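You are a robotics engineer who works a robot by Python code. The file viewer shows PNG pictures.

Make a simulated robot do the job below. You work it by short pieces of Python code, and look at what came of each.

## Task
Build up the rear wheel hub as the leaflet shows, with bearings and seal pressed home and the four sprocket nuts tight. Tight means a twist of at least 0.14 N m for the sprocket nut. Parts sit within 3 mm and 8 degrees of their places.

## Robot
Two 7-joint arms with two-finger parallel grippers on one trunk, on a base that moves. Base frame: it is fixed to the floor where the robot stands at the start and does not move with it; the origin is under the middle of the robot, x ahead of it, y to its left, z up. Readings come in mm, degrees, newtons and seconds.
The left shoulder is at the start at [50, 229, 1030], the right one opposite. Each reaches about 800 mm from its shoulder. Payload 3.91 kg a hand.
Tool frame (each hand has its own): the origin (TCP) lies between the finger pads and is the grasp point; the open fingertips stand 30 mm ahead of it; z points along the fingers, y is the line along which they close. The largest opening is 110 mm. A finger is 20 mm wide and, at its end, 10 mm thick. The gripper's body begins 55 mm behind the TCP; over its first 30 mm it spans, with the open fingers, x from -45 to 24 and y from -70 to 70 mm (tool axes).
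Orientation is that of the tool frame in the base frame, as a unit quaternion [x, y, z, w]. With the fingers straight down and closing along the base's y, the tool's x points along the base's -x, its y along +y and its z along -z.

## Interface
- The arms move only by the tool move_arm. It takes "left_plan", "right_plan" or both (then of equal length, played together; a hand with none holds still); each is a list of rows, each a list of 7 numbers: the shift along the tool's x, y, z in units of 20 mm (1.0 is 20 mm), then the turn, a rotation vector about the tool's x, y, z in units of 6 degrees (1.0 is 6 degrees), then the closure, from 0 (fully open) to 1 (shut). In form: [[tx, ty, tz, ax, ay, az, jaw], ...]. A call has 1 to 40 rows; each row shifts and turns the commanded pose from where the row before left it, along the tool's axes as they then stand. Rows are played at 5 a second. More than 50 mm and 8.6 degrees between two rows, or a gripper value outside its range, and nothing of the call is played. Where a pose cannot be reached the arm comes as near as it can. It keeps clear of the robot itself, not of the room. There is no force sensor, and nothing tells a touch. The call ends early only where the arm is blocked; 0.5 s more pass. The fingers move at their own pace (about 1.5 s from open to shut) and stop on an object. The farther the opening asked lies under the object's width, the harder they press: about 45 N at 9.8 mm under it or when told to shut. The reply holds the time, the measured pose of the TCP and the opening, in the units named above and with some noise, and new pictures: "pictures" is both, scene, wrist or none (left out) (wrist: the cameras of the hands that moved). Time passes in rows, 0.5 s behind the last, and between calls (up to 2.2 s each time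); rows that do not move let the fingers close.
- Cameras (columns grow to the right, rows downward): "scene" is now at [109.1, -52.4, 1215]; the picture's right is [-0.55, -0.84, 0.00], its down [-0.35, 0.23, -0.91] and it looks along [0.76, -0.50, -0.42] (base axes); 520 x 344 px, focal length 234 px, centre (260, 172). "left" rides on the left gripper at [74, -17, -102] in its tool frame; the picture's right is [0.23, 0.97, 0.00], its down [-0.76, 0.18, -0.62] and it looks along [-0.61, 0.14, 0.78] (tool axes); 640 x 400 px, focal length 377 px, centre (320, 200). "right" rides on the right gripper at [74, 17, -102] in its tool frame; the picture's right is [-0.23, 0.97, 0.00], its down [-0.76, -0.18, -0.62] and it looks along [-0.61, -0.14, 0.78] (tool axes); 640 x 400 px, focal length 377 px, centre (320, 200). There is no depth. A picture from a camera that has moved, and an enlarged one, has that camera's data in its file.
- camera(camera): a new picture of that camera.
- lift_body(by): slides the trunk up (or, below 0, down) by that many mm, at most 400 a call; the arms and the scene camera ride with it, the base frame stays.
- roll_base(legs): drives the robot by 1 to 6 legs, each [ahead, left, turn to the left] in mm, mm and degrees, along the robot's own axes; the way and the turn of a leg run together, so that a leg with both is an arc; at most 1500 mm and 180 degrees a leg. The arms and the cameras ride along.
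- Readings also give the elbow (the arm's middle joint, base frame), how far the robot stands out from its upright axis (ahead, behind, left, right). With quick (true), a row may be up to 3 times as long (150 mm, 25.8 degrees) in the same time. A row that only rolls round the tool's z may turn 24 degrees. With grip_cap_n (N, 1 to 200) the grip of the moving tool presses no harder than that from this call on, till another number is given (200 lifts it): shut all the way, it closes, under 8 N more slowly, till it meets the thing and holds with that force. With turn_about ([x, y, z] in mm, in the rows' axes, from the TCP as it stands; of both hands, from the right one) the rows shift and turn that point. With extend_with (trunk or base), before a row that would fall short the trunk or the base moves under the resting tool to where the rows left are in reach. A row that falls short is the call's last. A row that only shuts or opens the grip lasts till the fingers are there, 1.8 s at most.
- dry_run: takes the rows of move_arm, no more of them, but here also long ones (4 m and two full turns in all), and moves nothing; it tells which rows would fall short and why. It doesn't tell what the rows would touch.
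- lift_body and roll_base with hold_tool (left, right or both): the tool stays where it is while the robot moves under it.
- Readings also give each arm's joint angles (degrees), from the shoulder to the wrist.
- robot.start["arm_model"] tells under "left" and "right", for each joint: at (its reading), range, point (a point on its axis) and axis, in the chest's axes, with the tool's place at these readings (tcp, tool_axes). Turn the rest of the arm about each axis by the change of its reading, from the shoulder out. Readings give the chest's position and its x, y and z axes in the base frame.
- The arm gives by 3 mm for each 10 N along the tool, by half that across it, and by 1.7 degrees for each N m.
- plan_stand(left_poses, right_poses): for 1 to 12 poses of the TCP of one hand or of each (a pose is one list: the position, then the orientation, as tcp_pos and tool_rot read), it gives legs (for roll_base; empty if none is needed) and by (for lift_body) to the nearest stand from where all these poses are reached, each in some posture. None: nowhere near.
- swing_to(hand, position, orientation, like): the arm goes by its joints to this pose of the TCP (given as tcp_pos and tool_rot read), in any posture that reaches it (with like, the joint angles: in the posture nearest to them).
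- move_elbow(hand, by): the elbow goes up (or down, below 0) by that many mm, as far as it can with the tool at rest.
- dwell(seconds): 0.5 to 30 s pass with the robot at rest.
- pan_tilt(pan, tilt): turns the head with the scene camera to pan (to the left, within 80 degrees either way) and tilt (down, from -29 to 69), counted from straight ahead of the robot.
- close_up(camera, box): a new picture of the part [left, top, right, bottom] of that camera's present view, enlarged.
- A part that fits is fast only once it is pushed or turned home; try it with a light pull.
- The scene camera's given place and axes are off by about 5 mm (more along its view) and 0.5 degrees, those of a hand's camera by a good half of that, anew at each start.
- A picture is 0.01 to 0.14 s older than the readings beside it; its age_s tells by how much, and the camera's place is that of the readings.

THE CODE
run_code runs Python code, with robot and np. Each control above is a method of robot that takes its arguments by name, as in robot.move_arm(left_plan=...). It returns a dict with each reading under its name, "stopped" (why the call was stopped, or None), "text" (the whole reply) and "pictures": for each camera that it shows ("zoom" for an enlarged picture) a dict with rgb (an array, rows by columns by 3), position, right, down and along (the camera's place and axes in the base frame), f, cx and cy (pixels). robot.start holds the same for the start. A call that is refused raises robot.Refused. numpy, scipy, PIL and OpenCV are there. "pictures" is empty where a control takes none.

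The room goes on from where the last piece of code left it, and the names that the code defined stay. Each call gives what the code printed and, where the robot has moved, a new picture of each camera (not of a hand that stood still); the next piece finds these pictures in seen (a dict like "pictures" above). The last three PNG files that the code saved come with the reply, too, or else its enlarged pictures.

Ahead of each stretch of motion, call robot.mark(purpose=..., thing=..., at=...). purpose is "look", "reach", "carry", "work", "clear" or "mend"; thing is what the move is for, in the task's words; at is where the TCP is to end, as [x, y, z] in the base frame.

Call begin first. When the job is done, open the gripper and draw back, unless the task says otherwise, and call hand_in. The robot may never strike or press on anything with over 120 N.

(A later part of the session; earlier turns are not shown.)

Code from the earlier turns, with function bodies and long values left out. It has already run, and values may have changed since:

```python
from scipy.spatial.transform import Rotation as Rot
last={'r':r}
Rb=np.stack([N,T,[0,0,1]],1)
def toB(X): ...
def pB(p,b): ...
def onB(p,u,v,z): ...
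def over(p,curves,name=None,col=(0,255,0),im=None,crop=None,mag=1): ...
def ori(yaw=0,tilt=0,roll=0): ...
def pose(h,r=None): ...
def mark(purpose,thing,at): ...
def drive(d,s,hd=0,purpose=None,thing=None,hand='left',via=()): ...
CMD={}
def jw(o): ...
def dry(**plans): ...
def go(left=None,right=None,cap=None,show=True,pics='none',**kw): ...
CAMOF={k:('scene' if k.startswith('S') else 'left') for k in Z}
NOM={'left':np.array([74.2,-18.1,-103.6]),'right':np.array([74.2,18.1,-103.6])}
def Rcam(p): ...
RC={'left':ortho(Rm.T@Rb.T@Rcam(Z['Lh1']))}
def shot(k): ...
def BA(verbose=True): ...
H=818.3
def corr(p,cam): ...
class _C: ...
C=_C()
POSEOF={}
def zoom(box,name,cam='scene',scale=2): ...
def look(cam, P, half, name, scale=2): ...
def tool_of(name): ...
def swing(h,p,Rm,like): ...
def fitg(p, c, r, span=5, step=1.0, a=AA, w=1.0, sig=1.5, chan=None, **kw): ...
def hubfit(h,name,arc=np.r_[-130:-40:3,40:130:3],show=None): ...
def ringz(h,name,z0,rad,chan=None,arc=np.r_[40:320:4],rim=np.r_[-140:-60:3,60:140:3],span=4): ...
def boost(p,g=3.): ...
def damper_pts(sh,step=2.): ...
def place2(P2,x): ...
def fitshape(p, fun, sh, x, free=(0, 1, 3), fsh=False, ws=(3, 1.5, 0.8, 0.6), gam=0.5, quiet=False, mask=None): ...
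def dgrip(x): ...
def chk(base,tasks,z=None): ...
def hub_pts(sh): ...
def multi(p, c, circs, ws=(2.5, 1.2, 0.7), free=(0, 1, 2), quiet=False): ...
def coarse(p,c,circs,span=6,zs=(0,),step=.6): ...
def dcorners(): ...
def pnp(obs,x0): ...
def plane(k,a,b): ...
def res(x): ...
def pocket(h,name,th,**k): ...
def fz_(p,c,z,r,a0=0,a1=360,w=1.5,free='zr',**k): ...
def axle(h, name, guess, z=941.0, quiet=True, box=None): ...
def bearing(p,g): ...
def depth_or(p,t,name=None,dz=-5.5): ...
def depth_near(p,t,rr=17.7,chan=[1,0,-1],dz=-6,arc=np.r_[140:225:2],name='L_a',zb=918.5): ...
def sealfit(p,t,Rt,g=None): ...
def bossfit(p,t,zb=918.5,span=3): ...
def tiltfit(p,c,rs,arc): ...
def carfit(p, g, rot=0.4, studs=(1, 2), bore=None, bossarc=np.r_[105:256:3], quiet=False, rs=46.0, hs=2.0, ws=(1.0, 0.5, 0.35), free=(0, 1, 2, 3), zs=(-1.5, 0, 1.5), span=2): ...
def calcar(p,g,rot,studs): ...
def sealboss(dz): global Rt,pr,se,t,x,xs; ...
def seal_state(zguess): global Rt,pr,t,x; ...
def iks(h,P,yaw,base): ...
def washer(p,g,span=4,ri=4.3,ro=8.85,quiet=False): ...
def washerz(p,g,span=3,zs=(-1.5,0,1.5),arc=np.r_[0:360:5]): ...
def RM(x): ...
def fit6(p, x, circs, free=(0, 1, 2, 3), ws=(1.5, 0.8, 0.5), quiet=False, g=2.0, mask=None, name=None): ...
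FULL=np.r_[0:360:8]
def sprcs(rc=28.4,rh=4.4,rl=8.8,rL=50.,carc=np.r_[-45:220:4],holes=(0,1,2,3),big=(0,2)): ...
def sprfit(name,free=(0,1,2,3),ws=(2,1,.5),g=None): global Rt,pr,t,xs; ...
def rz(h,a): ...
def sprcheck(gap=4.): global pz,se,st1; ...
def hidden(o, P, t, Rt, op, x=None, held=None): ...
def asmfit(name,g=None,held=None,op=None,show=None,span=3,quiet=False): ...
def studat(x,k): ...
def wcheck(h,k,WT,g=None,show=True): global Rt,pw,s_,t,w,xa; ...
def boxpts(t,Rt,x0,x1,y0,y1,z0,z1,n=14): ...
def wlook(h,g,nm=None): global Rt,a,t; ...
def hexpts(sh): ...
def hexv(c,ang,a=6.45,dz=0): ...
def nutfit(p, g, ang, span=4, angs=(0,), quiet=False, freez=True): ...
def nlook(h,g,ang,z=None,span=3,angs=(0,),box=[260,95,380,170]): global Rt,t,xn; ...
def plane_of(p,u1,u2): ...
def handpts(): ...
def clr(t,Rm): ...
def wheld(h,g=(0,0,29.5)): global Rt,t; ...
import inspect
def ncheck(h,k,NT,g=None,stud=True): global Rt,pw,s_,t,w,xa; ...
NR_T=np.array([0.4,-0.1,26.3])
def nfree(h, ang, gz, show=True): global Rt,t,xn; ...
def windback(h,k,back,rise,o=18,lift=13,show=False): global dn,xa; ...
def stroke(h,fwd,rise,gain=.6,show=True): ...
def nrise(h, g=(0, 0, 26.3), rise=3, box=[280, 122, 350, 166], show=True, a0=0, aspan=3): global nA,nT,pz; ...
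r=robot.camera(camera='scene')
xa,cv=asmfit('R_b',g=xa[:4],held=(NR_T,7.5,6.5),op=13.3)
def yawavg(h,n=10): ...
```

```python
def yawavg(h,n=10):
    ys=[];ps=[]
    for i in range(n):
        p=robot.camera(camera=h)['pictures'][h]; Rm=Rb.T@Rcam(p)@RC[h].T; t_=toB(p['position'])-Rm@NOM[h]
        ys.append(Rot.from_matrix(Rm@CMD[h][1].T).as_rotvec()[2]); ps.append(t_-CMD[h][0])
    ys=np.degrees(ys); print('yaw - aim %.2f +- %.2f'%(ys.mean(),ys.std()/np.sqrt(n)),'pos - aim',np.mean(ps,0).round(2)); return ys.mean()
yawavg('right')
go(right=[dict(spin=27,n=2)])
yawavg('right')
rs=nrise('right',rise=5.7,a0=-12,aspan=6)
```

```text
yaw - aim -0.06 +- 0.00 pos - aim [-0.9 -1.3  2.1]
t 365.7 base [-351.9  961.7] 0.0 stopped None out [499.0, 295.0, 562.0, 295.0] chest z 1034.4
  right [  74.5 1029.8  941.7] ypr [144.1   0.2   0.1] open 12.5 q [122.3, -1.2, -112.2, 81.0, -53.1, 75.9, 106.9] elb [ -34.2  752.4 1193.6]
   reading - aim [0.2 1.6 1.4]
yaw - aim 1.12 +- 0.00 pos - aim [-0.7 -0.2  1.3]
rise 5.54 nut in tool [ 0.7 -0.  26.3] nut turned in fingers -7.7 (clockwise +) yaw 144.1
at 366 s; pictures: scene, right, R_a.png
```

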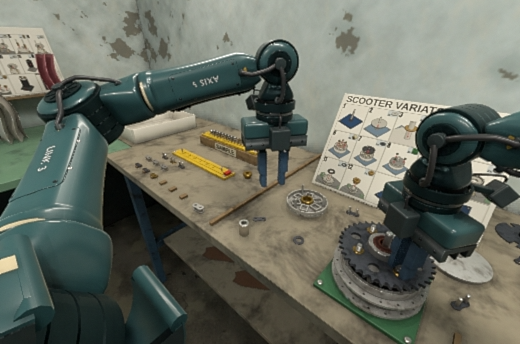

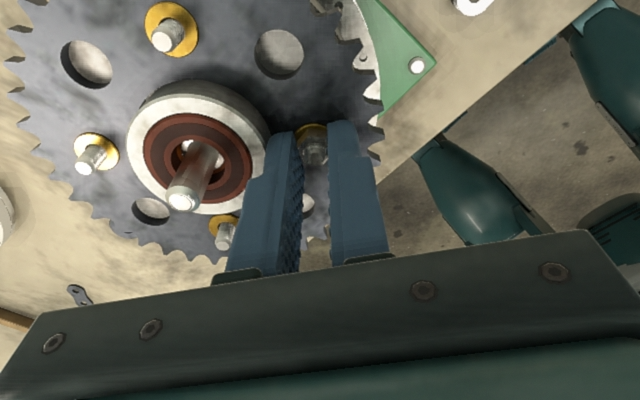

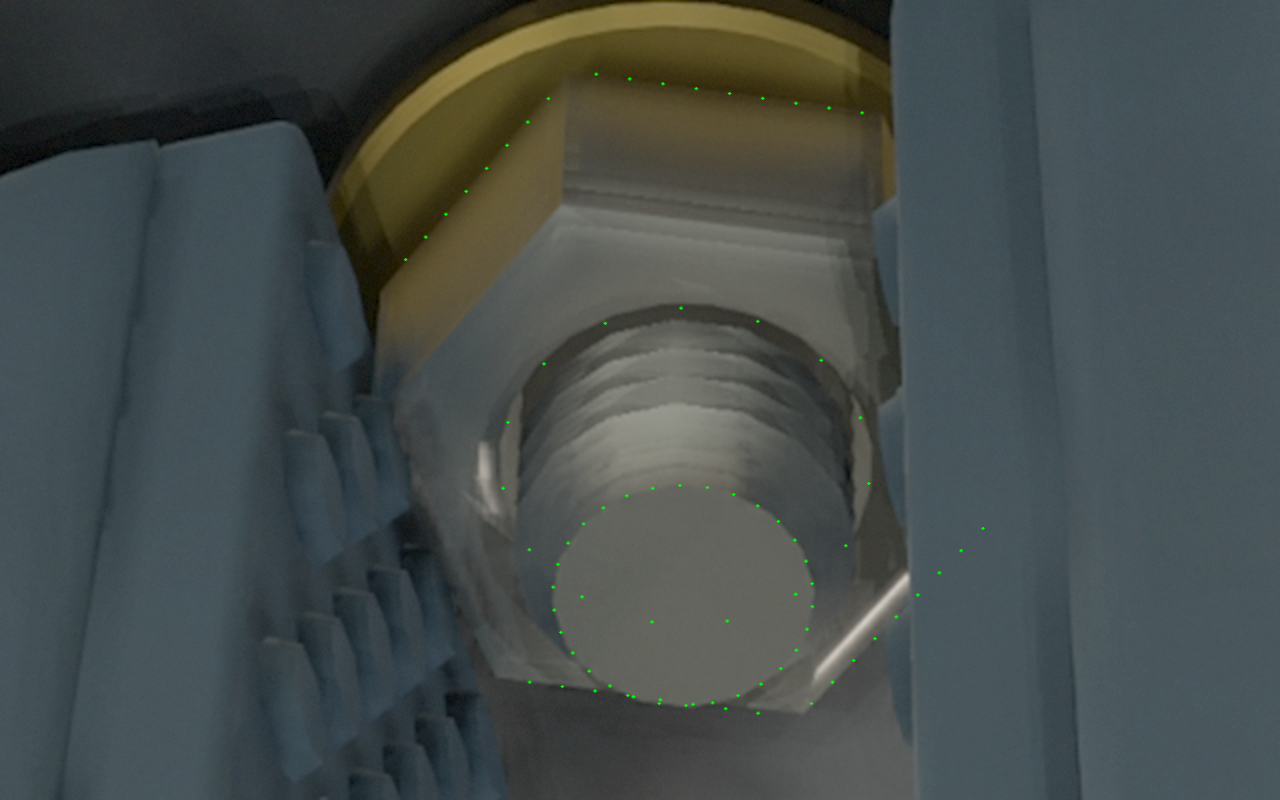

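```python
mark('clear','sprocket nut',CMD['right'][0]+[0,0,15])
go(right=[dict(spin=75,n=4)],cap=10)
go(right=[dict(o=20,n=1),dict(d=[0,0,14],n=1)])
pw=zoom([160,0,480,200],'R_b','right'); xa,cv=asmfit('R_b',g=[107,1060,921.3,0],op=20.3); ds=studat(xa,2)-tool_of('R_b')[0]; print('stud - tool',ds)
dn=nfree('right',151.8+90,-ds[2]+5.7)
```

```text
t 367.1 base [-352.   961.6] 0.0 stopped None out [488.0, 295.0, 562.0, 295.0] chest z 1033.6
  right [  75.5 1029.1  942. ] ypr [67.8  0.7  0.2] open 14.3 q [133.3, -7.1, -126.5, 81.1, -35.1, 66.3, 173.3] elb [ -72.4  786.8 1233.2]
   reading - aim [1.3 0.9 1.7]
t 368.3 base [-352.   961.6] 0.0 stopped None out [487.0, 295.0, 562.0, 295.0] chest z 1033.7
  right [  75.3 1027.1  957.1] ypr [68.4 -0.   0. ] open 20.2 q [134.4, -6.9, -125.8, 80.1, -34.7, 68.9, 172.4] elb [ -75.5  782.4 1238.6]
   reading - aim [ 1.1 -1.   2.8]
fit [ 105.83 1060.12  924.87    0.35    0.      0.  ] 99 mad 0.045 bias [0.09, -0.0, -0.0, 0.04]
stud - tool [ -0.5   0.2 -31.6]
nut [  73.5 1027.4  918.9  243.4] AF if free 12.90 bore [0.1 0.2 0. ] dia 9.10
nut - tool [ -0.4   0.2 -37.3] in tool [-0.1  0.6 37.3] by size [-1.   0.4 38.9] turn vs hand 25.0
at 368 s; pictures: scene, right, R_b.png, R_a.png
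```

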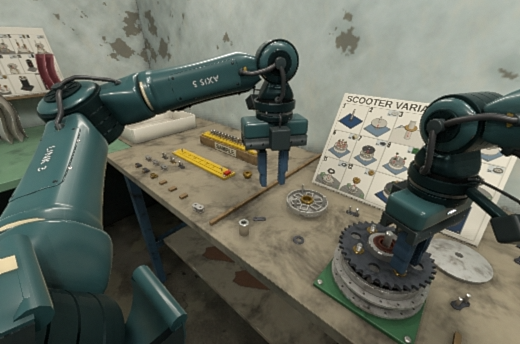

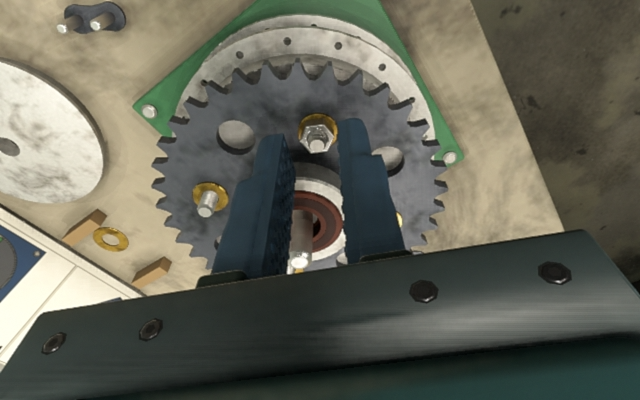

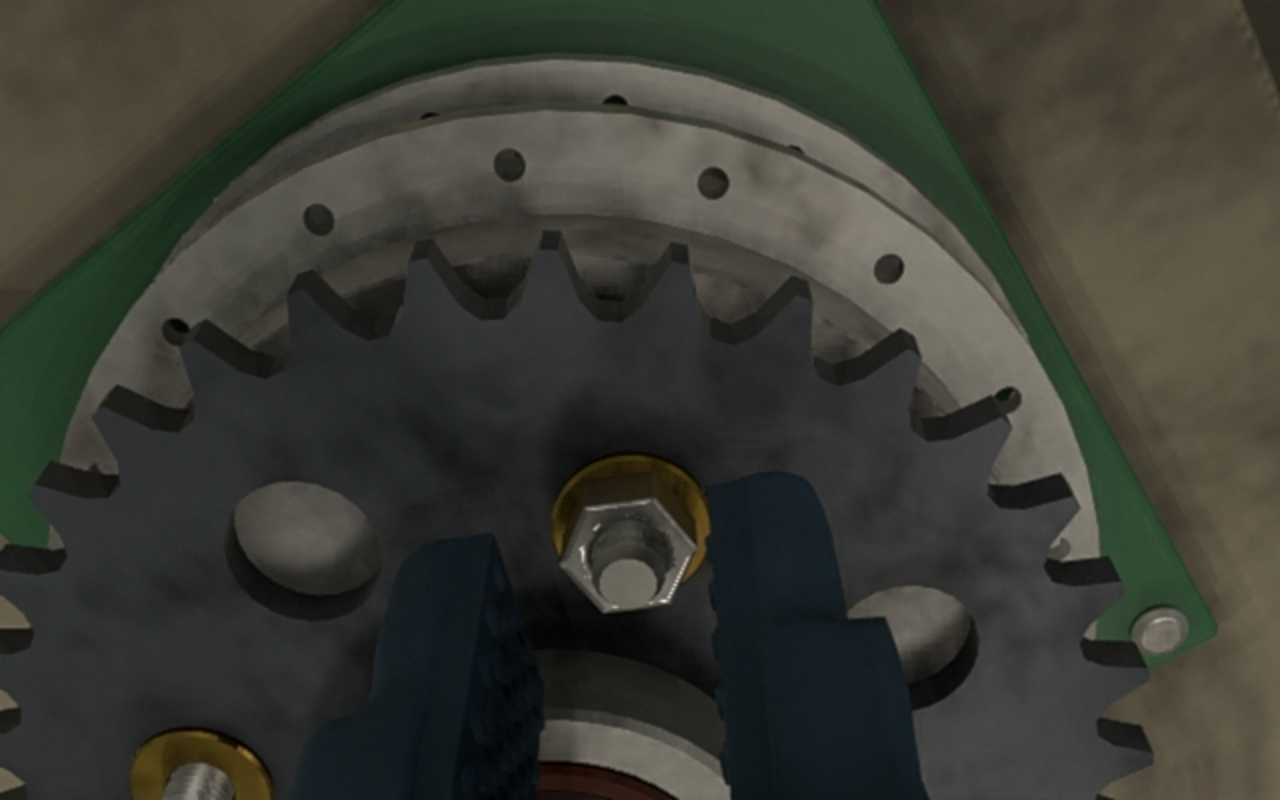

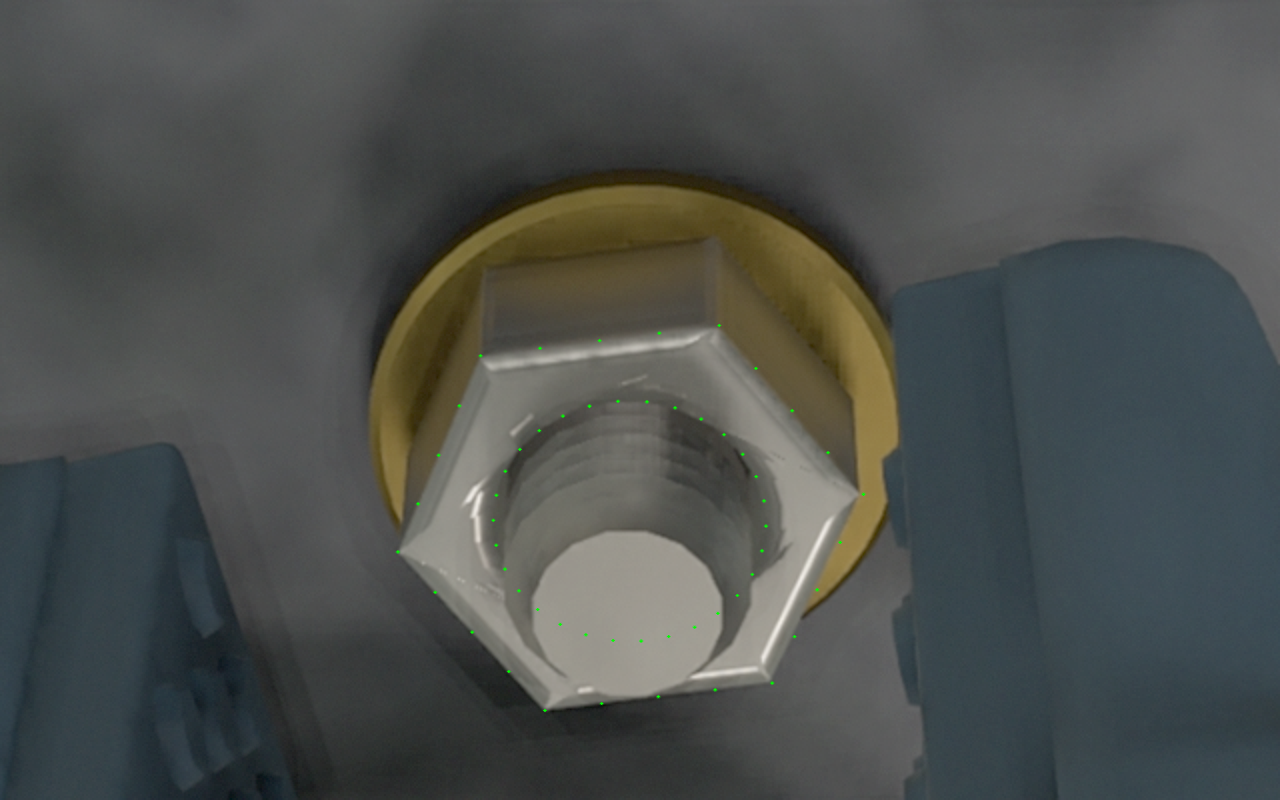

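```python
look('scene',[108,1060,900],90,'S_a')
look('scene',[70,1060,895],40,'S_b')
zoom([180,120,420,270],'R_c','right')
```

```text
at 368 s; pictures: S_a.png, S_b.png, R_c.png
```

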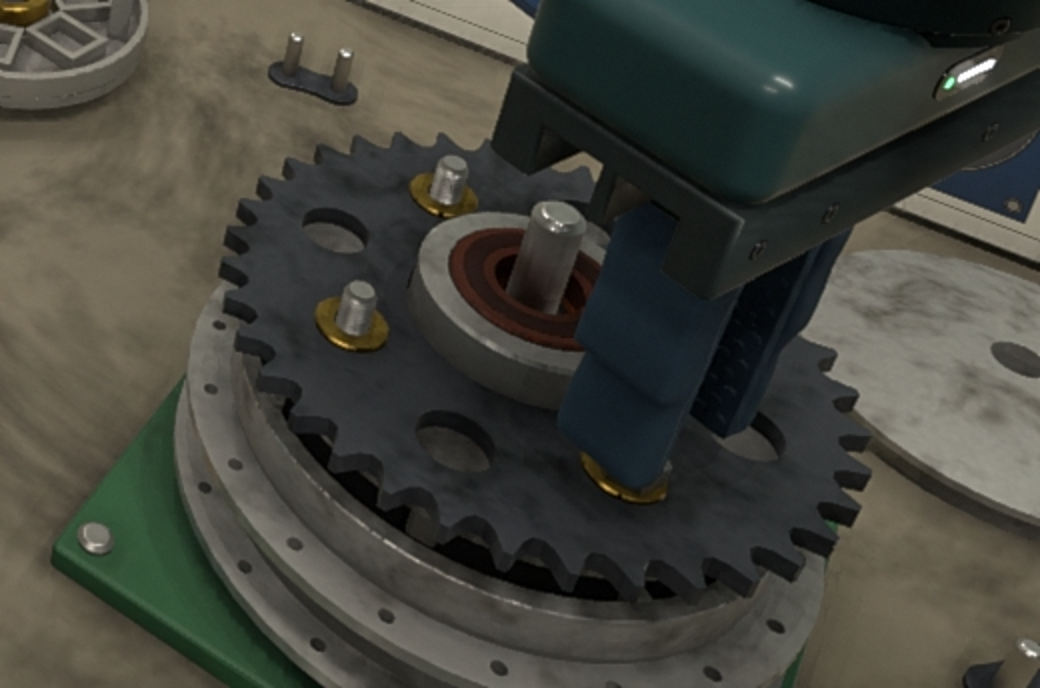

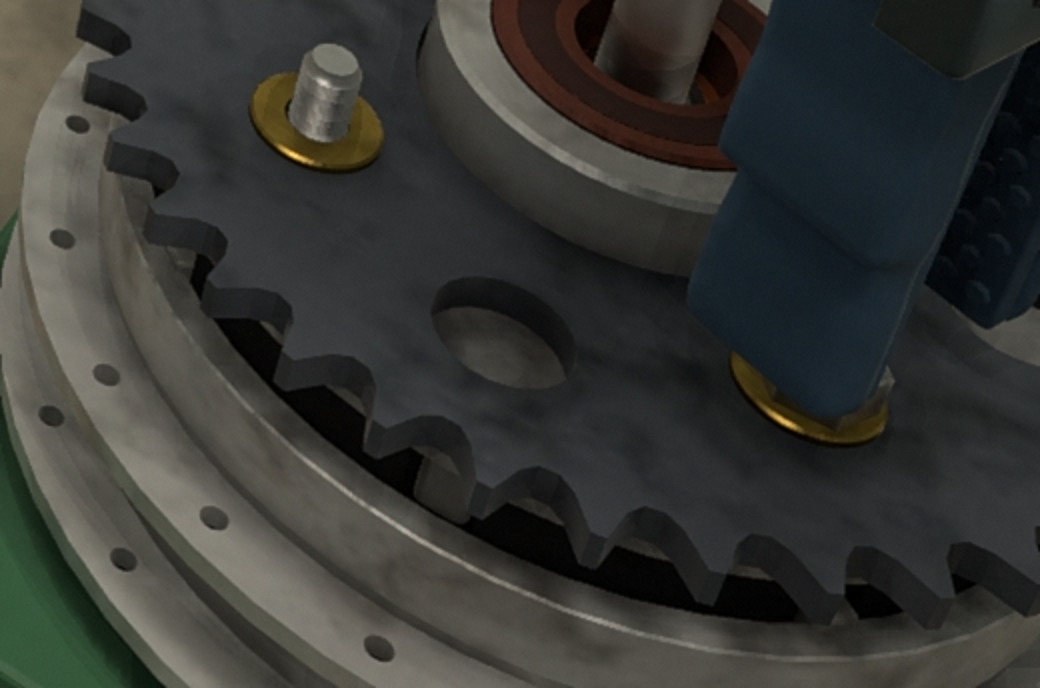

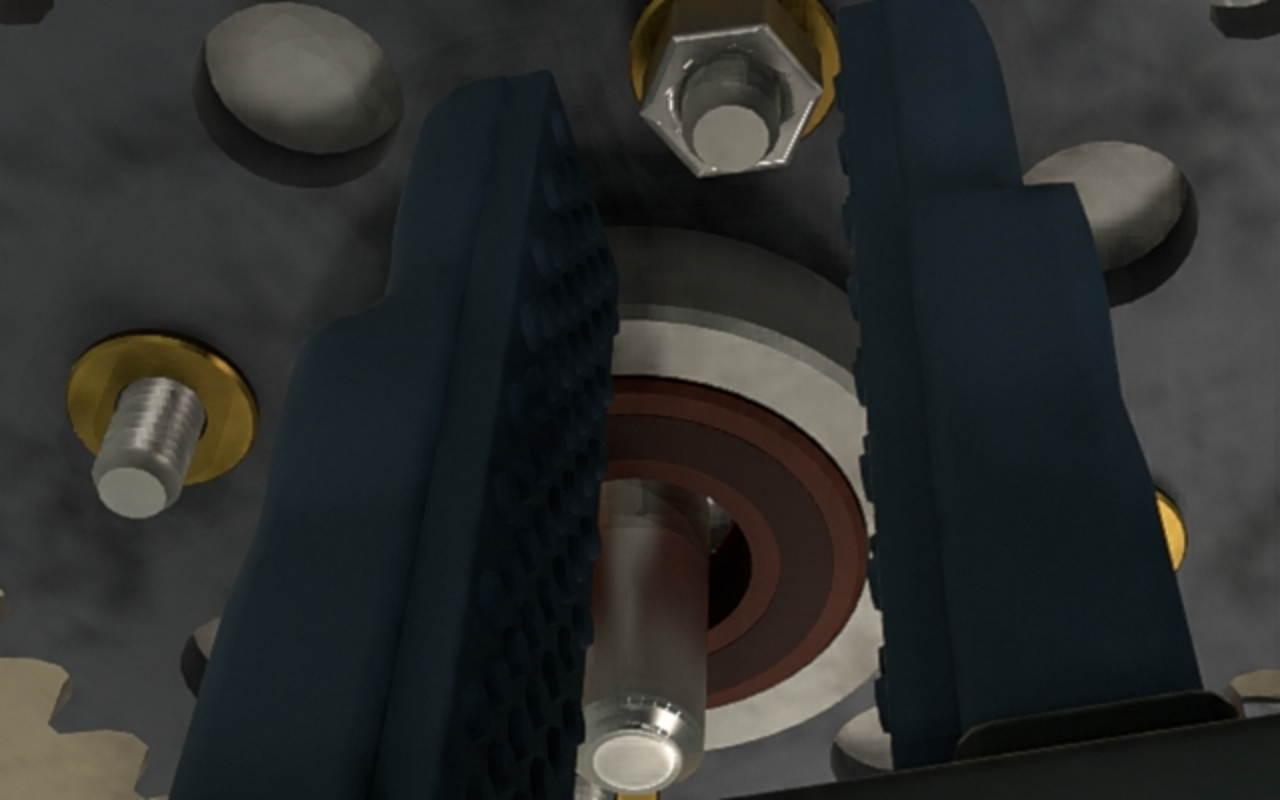

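```python
pw=zoom([150,75,460,270],'R_b','right'); t,Rt=tool_of('R_b'); print(t)
for z0 in (921,924):
    xa,cv=asmfit('R_b',g=[106.5,1060.5,z0,0],op=20.3,show='R_b'); 
c=coarse(pw,np.r_[xa[:2],xa[2]+22.5],[(4.3,0,FULL,None)],span=3,step=.3) if False else None
o=toB(pw['position']); 
for z in np.arange(-3,3.1,1.5): print(z,pB(pw,np.r_[xa[:2],xa[2]+22.7+z]))
```

```text
[  74.  1027.2  956.1]
fit [ 106.94 1060.37  923.28   -0.52    0.      0.  ] 176 mad 0.064 bias [-0.04, 0.05, 0.06, 0.06, -0.13, -0.14]
fit [ 106.94 1060.37  923.28   -0.52    0.      0.  ] 176 mad 0.064 bias [-0.04, 0.05, 0.06, 0.06, -0.13, -0.14]
-3.0 [611.2 741.9]
-1.5 [610.5 752.1]
0.0 [609.9 762.4]
1.5 [609.2 772.8]
3.0 [608.6 783.4]
at 368 s; pictures: R_b.png
```

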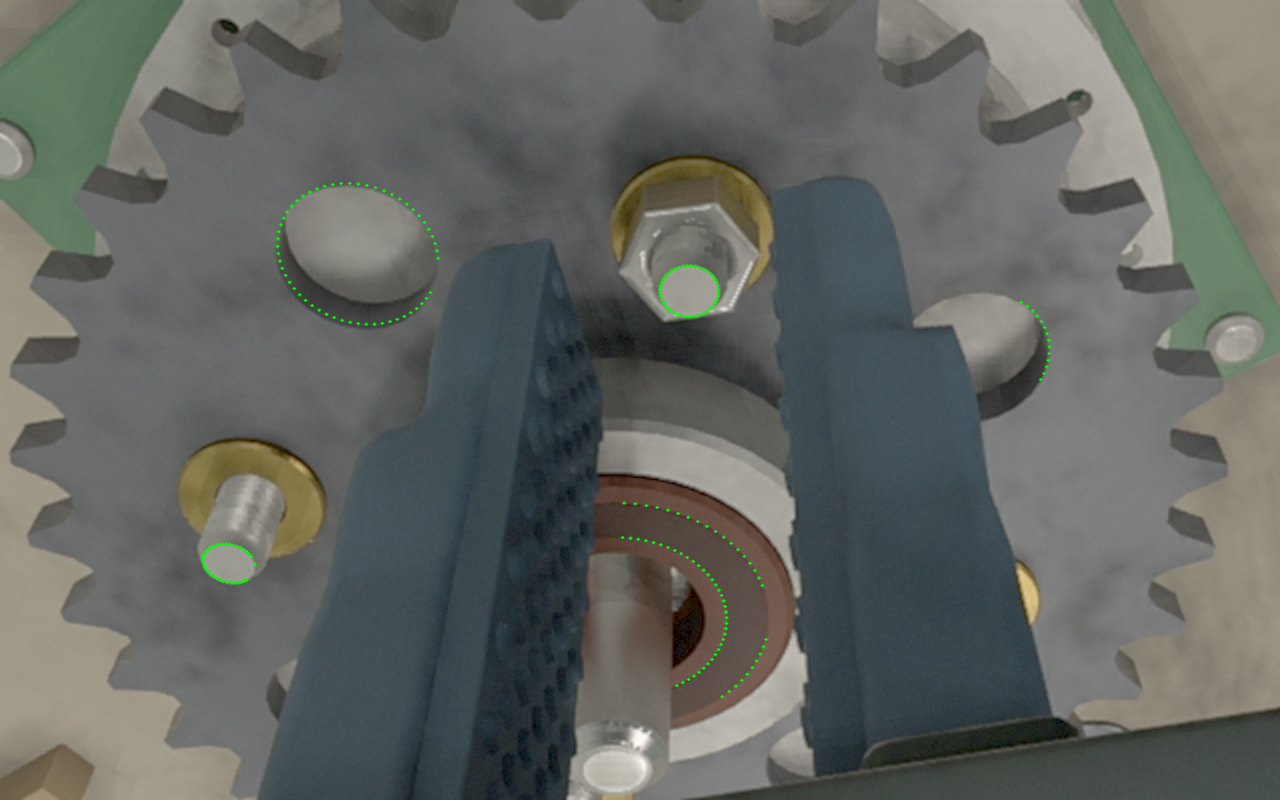

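```python
wr=[dict(d=[0,0,25],spin=-15,n=1),dict(p=[68,1005,1003],spin=-66,n=3),dict(p=[53,922,1005],spin=-206,n=9)]
mark('reach','sprocket nut',[53,922,1005])
go(right=wr,quick=True)
look('scene',[108,1060,900],90,'S_a')
```

```text
t 371.4 base [-352.   961.6] 0.0 stopped None out [472.0, 295.0, 562.0, 380.0] chest z 1034.1
  right [  53.6  921.5 1005.8] ypr [-4.6  0.1  0.2] open 20.2 q [108.6, 21.1, -82.8, 97.0, -70.8, 101.1, -96.5] elb [ -19.9  636.7 1129.7]
   reading - aim [ 0.6 -0.5  0.8]
at 371 s; pictures: scene, right, S_a.png
```

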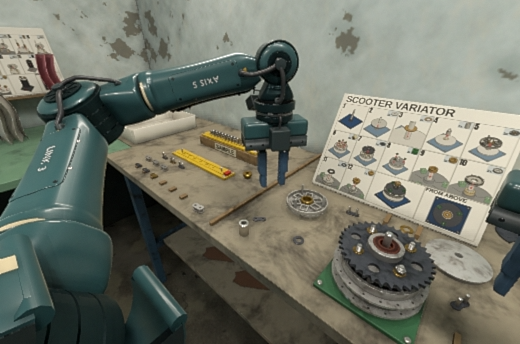

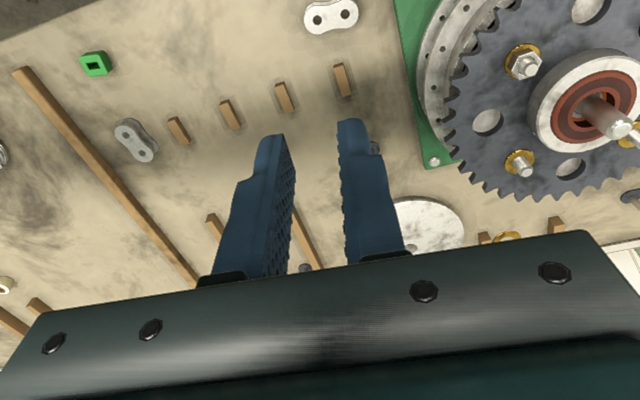

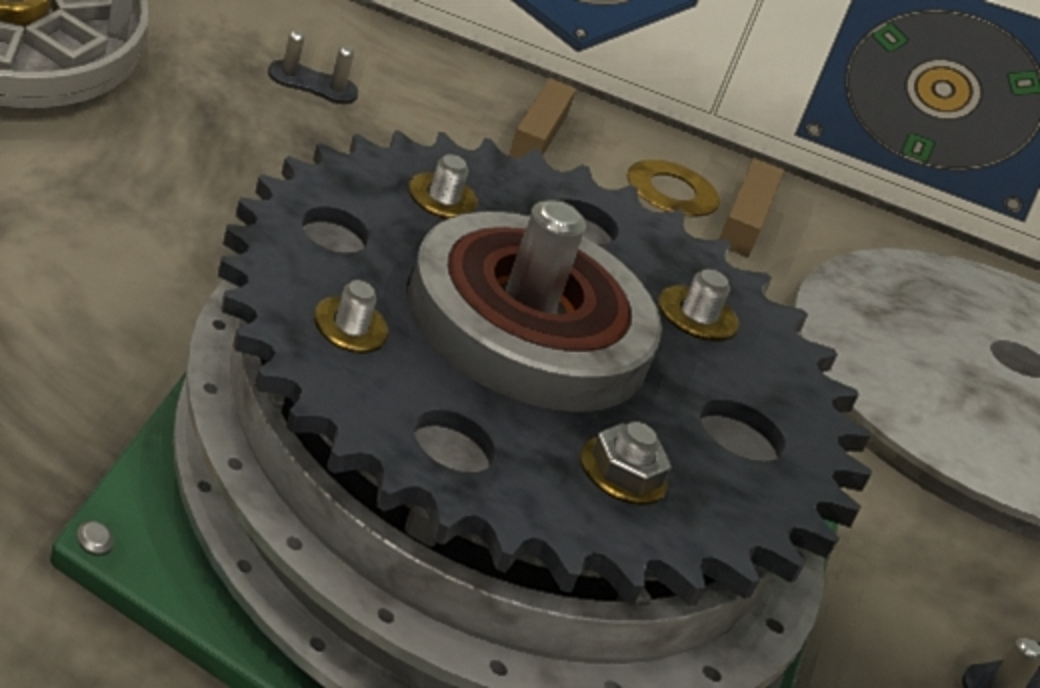

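```python
drive(-352,302,0,'reach','sprocket nut','right')
last['r']=robot.pan_tilt(pan=5,tilt=36)
look('scene',[55,302,H],75,'S_a')
```

```text
t 377.4 base [-353.9  306.6] 0.0 stopped None out [472.0, 295.0, 562.0, 380.0] chest z 1033.6
  left [  60.7  622.2 1005.6] ypr [-124.8    0.1   -0.1] open 25.7 q [126.0, 62.6, -105.2, 104.3, -69.9, 102.6, 96.9] elb [-172.5  802.6 1122.7]
  right [  53.6  269.2 1005.9] ypr [-4.8  0.1  0. ] open 20.2 q [108.6, 21.0, -82.9, 97.0, -70.8, 101.1, -96.2] elb [ -21.2  -12.7 1130.3]
at 379 s; pictures: scene, right, left, S_a.png
```

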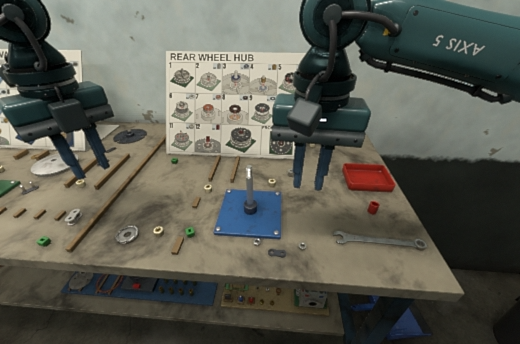

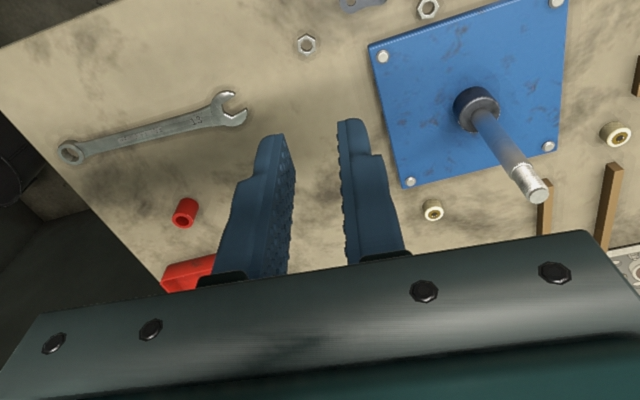

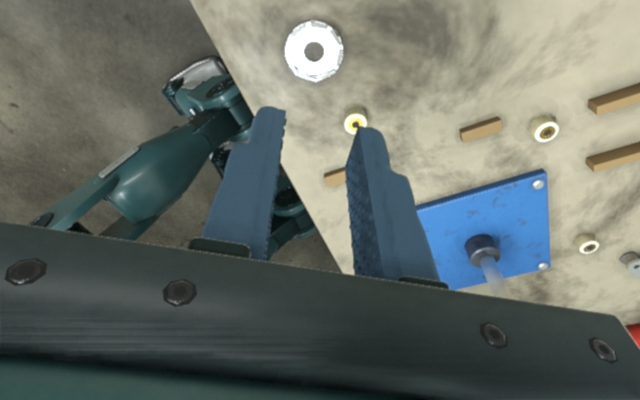

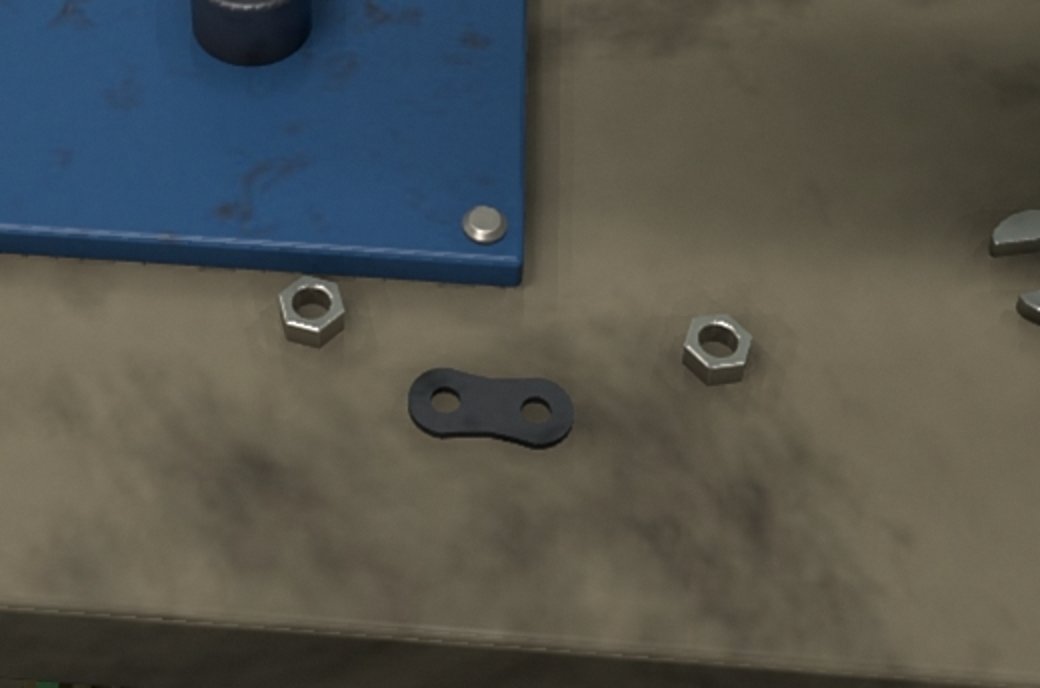

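```python
p=zoom([270,0,450,112],'R_b','right'); k_=1280/180
g2=onB(p,(306-270)*k_,44*k_,H+6.5); g1=onB(p,(428-270)*k_,9*k_,H+6.5); print(g1,g2)
pa=look('right',g2,16,'R_a'); xn2=nutfit(C['R_a'],g2,0,span=3,angs=range(0,60,5)); over(C['R_a'],[hexv(xn2[:3],xn2[3],6.5)],'R_a')
pb=zoom([400,0,456,35],'R_c','right'); xn1=nutfit(C['R_c'],g1,0,span=3,angs=range(0,60,5)); over(C['R_c'],[hexv(xn1[:3],xn1[3],6.5)],'R_c')
print('plate edge',onB(p,(370-270)*k_,45*k_,H+8),onB(p,(440-270)*k_,21*k_,H+8))
```

```text
[ 58.  350.3 824.8] [ 54.2 262.8 824.8]
nut [ 55.7 262.7 824.8  13.4] AF if free 12.77 bore [-0.  0.  0.] dia 8.74
nut [ 57.7 350.7 824.8  47.8] AF if free 12.77 bore [-0.  0.  0.] dia 8.77
plate edge [ 68.6 306.9 826.3] [ 67.8 357.  826.3]
at 379 s; pictures: R_b.png, R_a.png, R_c.png
```

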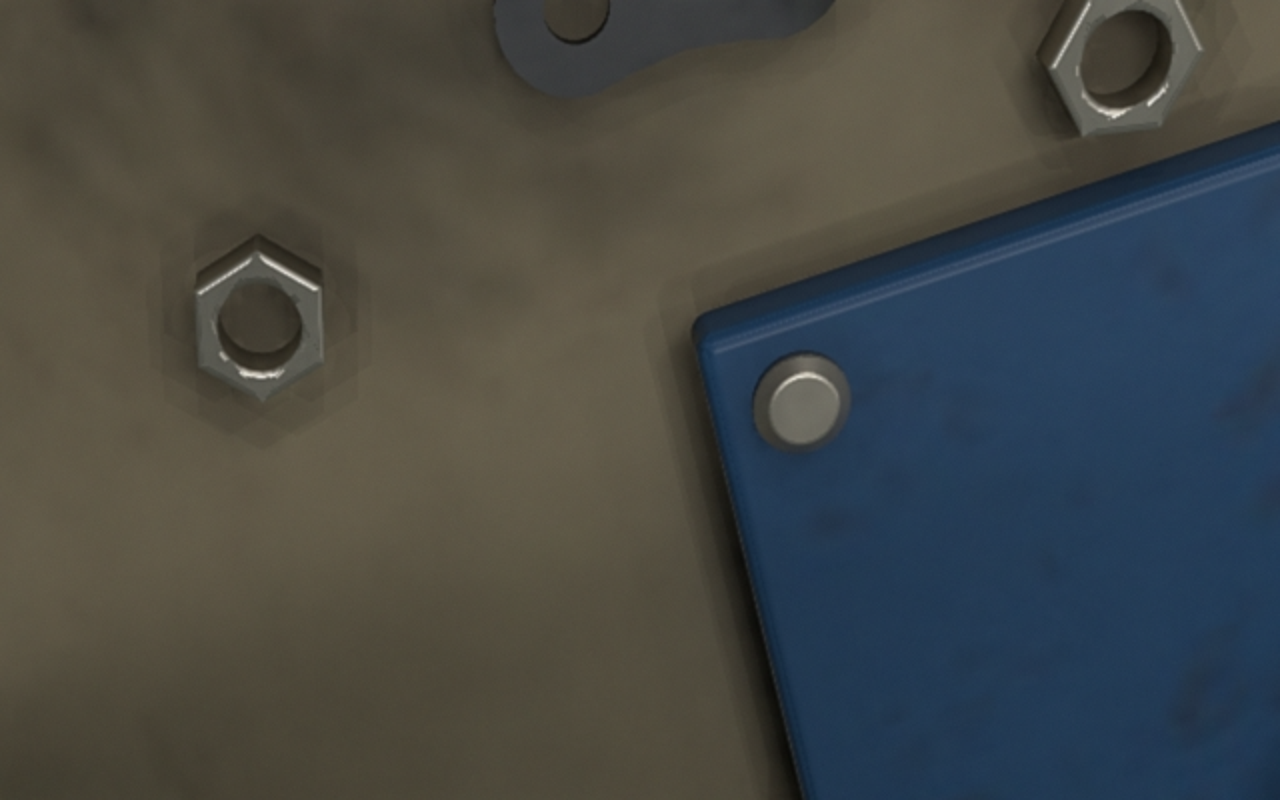

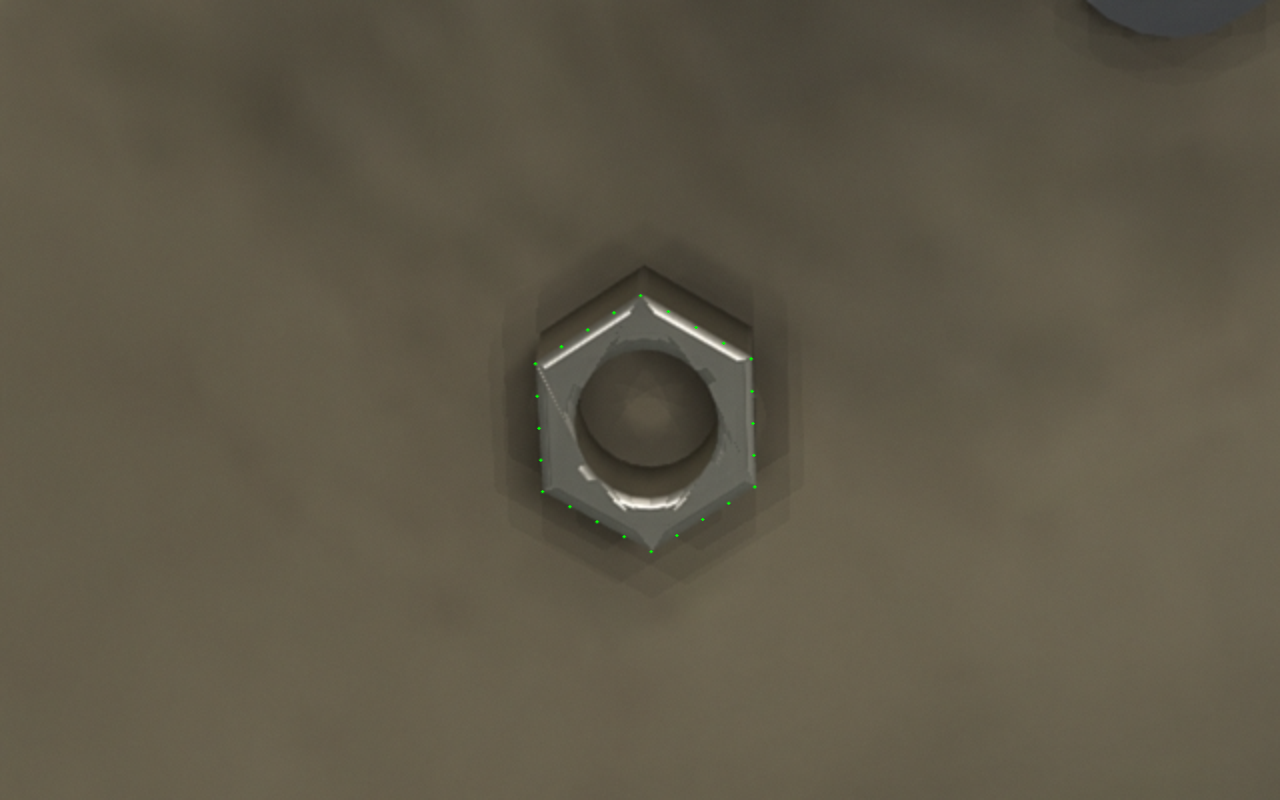

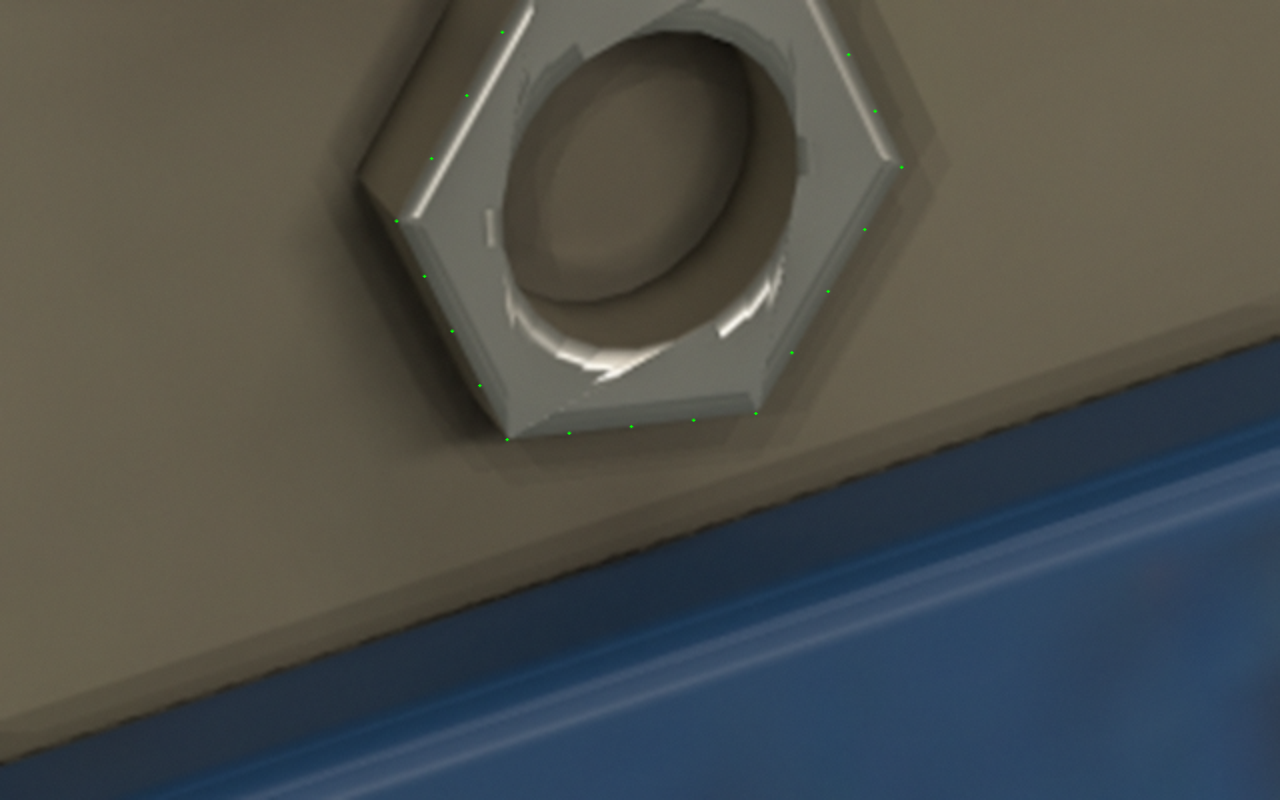

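```python
pc=C['R_c']; e1=onB(pc,0,765,H); e2=onB(pc,1280,335,H); print('plate foot',e1,e2,'nut to plate',(e1[0]+e2[0])/2-xn1[0])
yaw1=xn1[3]-90+60
tx=ori(yaw1)[:,0]
hv=np.r_[xn1[:2]+4.5*tx[:2],868]
wr=[dict(p=[hv[0]-2,hv[1]-20,935],R=ori(yaw1),o=17.5,n=3),dict(p=[hv[0],hv[1],890],n=2),dict(p=hv,n=2)]
dry(right=wr)
mark('reach','sprocket nut',np.r_[hv[:2],851.5])
go(right=wr,cap=25)
x2=nlook('right',xn1,xn1[3],span=4)
```

```text
plate foot [ 69.9 329.9 818.3] [ 69.5 370.  818.3] nut to plate 12.035934618359555
7 rows: every row is in reach
t 380.6 base [-353.9  306.7] 0.0 stopped None out [472.0, 295.0, 562.0, 304.0] chest z 1033.6
  right [ 52.5 348.1 867.2] ypr [17.9 -0.2 -0.2] open 17.0 q [94.7, 8.6, -91.0, 93.6, -85.3, 89.5, -112.8] elb [   7.9   51.1 1056.2]
   reading - aim [-0.9 -1.2 -0.8]
[ 53.3 348.4 867.7] [17.7 -0.1 -0.2]
nut [ 58.6 348.4 824.8  48. ] AF if free 13.18 bore [-0.1  0.   0. ] dia 8.75
in tool [-5.2 -1.5 42.9] by size [-4.2 -1.2 41.3] turn vs hand 0.3
at 381 s; pictures: scene, right, R_a.png
```

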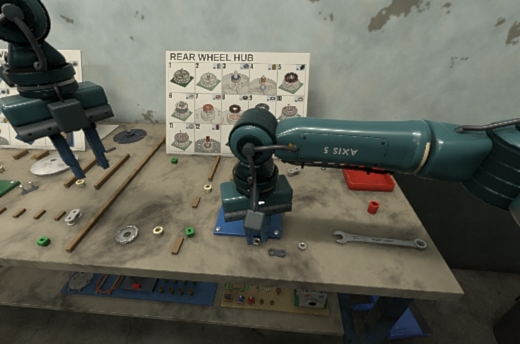

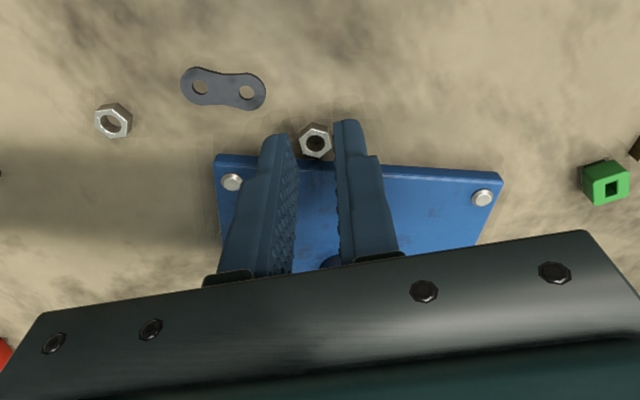

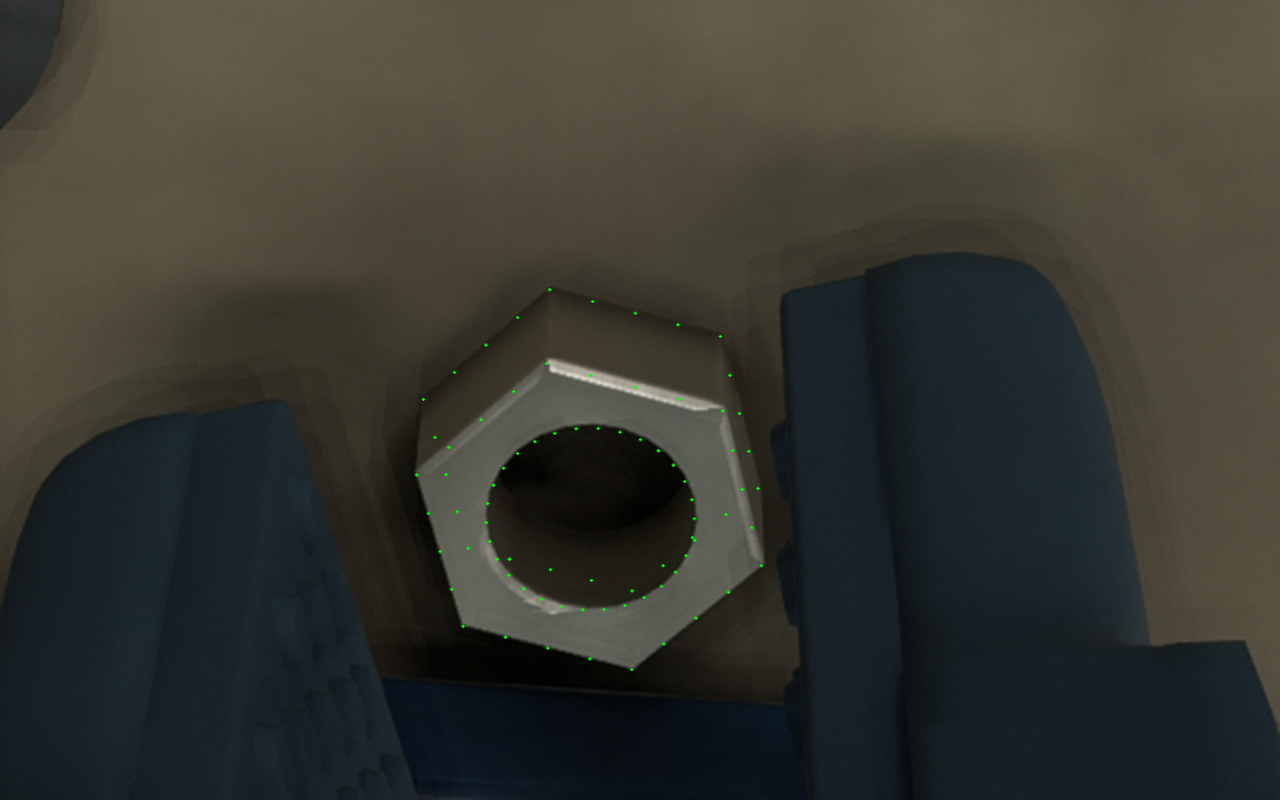

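```python
go(right=[dict(d=[.3,-1.2,-4],n=1),dict(d=[0,0,-11.6],n=3)])
t_=pose('right')[0]
x2=nlook('right',t_[:2]+(ori(yaw1)@[-4.6,0,0])[:2],xn1[3],span=3,z=t_[2]-26.3)
```

```text
t 381.7 base [-353.9  306.7] 0.0 stopped None out [472.0, 295.0, 562.0, 305.0] chest z 1033.6
  right [ 54.6 347.2 853.2] ypr [17.9 -0.1 -0. ] open 17.0 q [93.3, 8.6, -92.1, 93.5, -86.7, 88.3, -112.9] elb [   4.    49.7 1049.2]
   reading - aim [ 0.9 -0.9  0.8]
[ 53.4 349.1 852.1] [17.8 -0.2 -0.1]
nut [ 57.1 348.1 826.9  50.3] AF if free 12.73 bore [-0.   0.1  0. ] dia 8.61
in tool [-3.2 -2.1 25.2] by size [-5.2 -2.5 28.6] turn vs hand 2.5
at 382 s; pictures: scene, right, R_a.png
```

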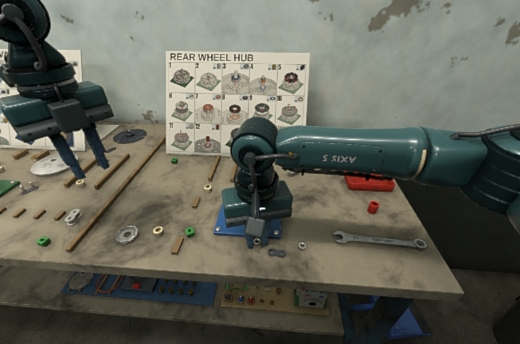

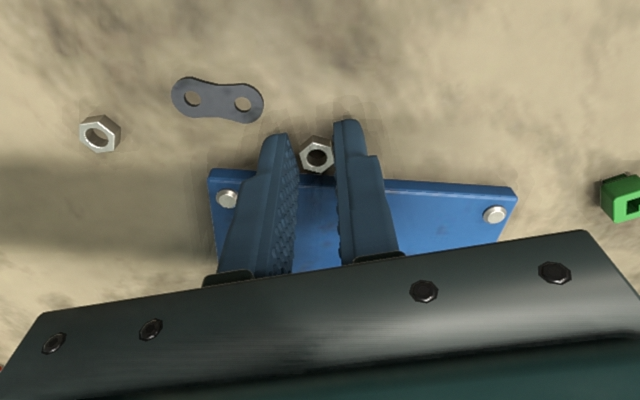

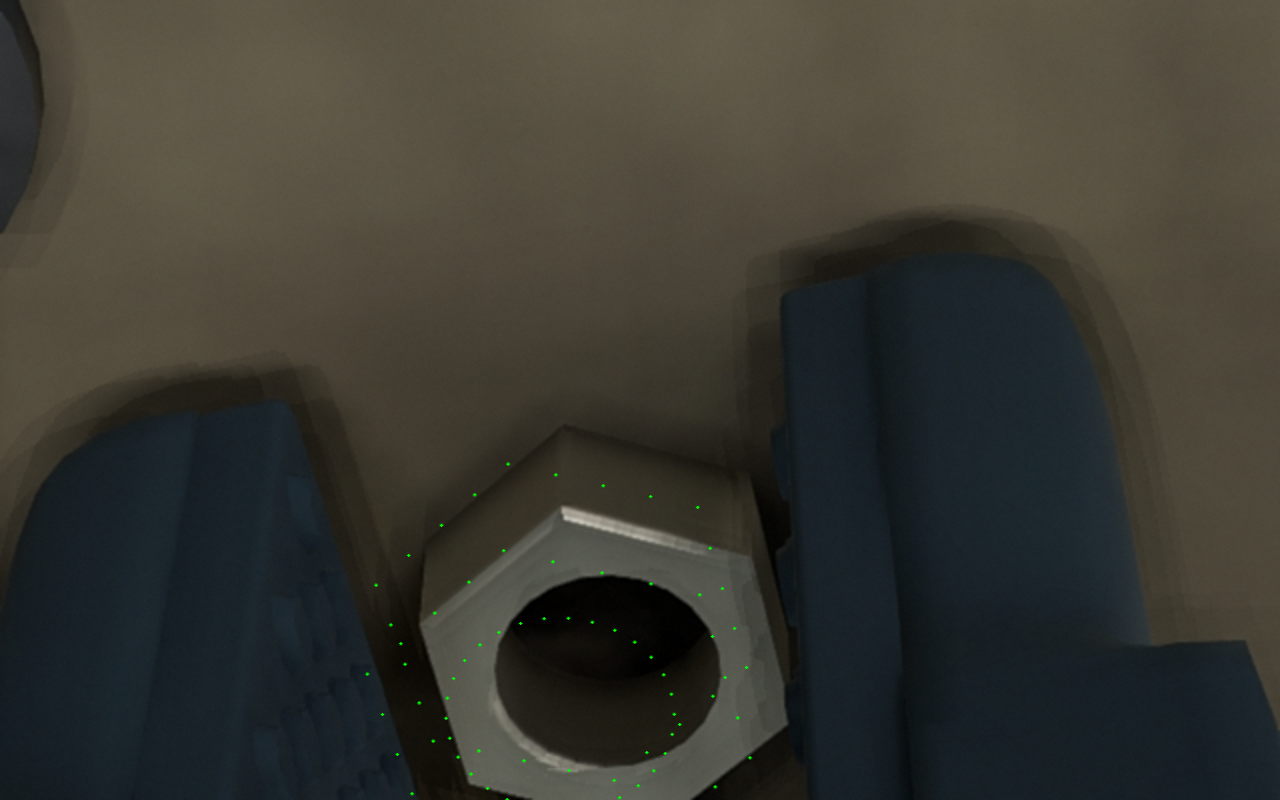

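```python
x2=nlook('right',t[:2]+(Rt@[-2,-.3,0])[:2],xn1[3],span=2.5,z=t[2]-26.8,box=[270,125,366,185])
```

```text
[ 53.4 349.1 852.1] [17.8 -0.2 -0.1]
nut [ 56.  349.8 825.3  47.9] AF if free 12.93 bore [-0.  0.  0.] dia 8.61
in tool [-2.8 -0.1 26.8] by size [-3.6 -0.3 28.1] turn vs hand 0.1
at 382 s; pictures: R_a.png
```

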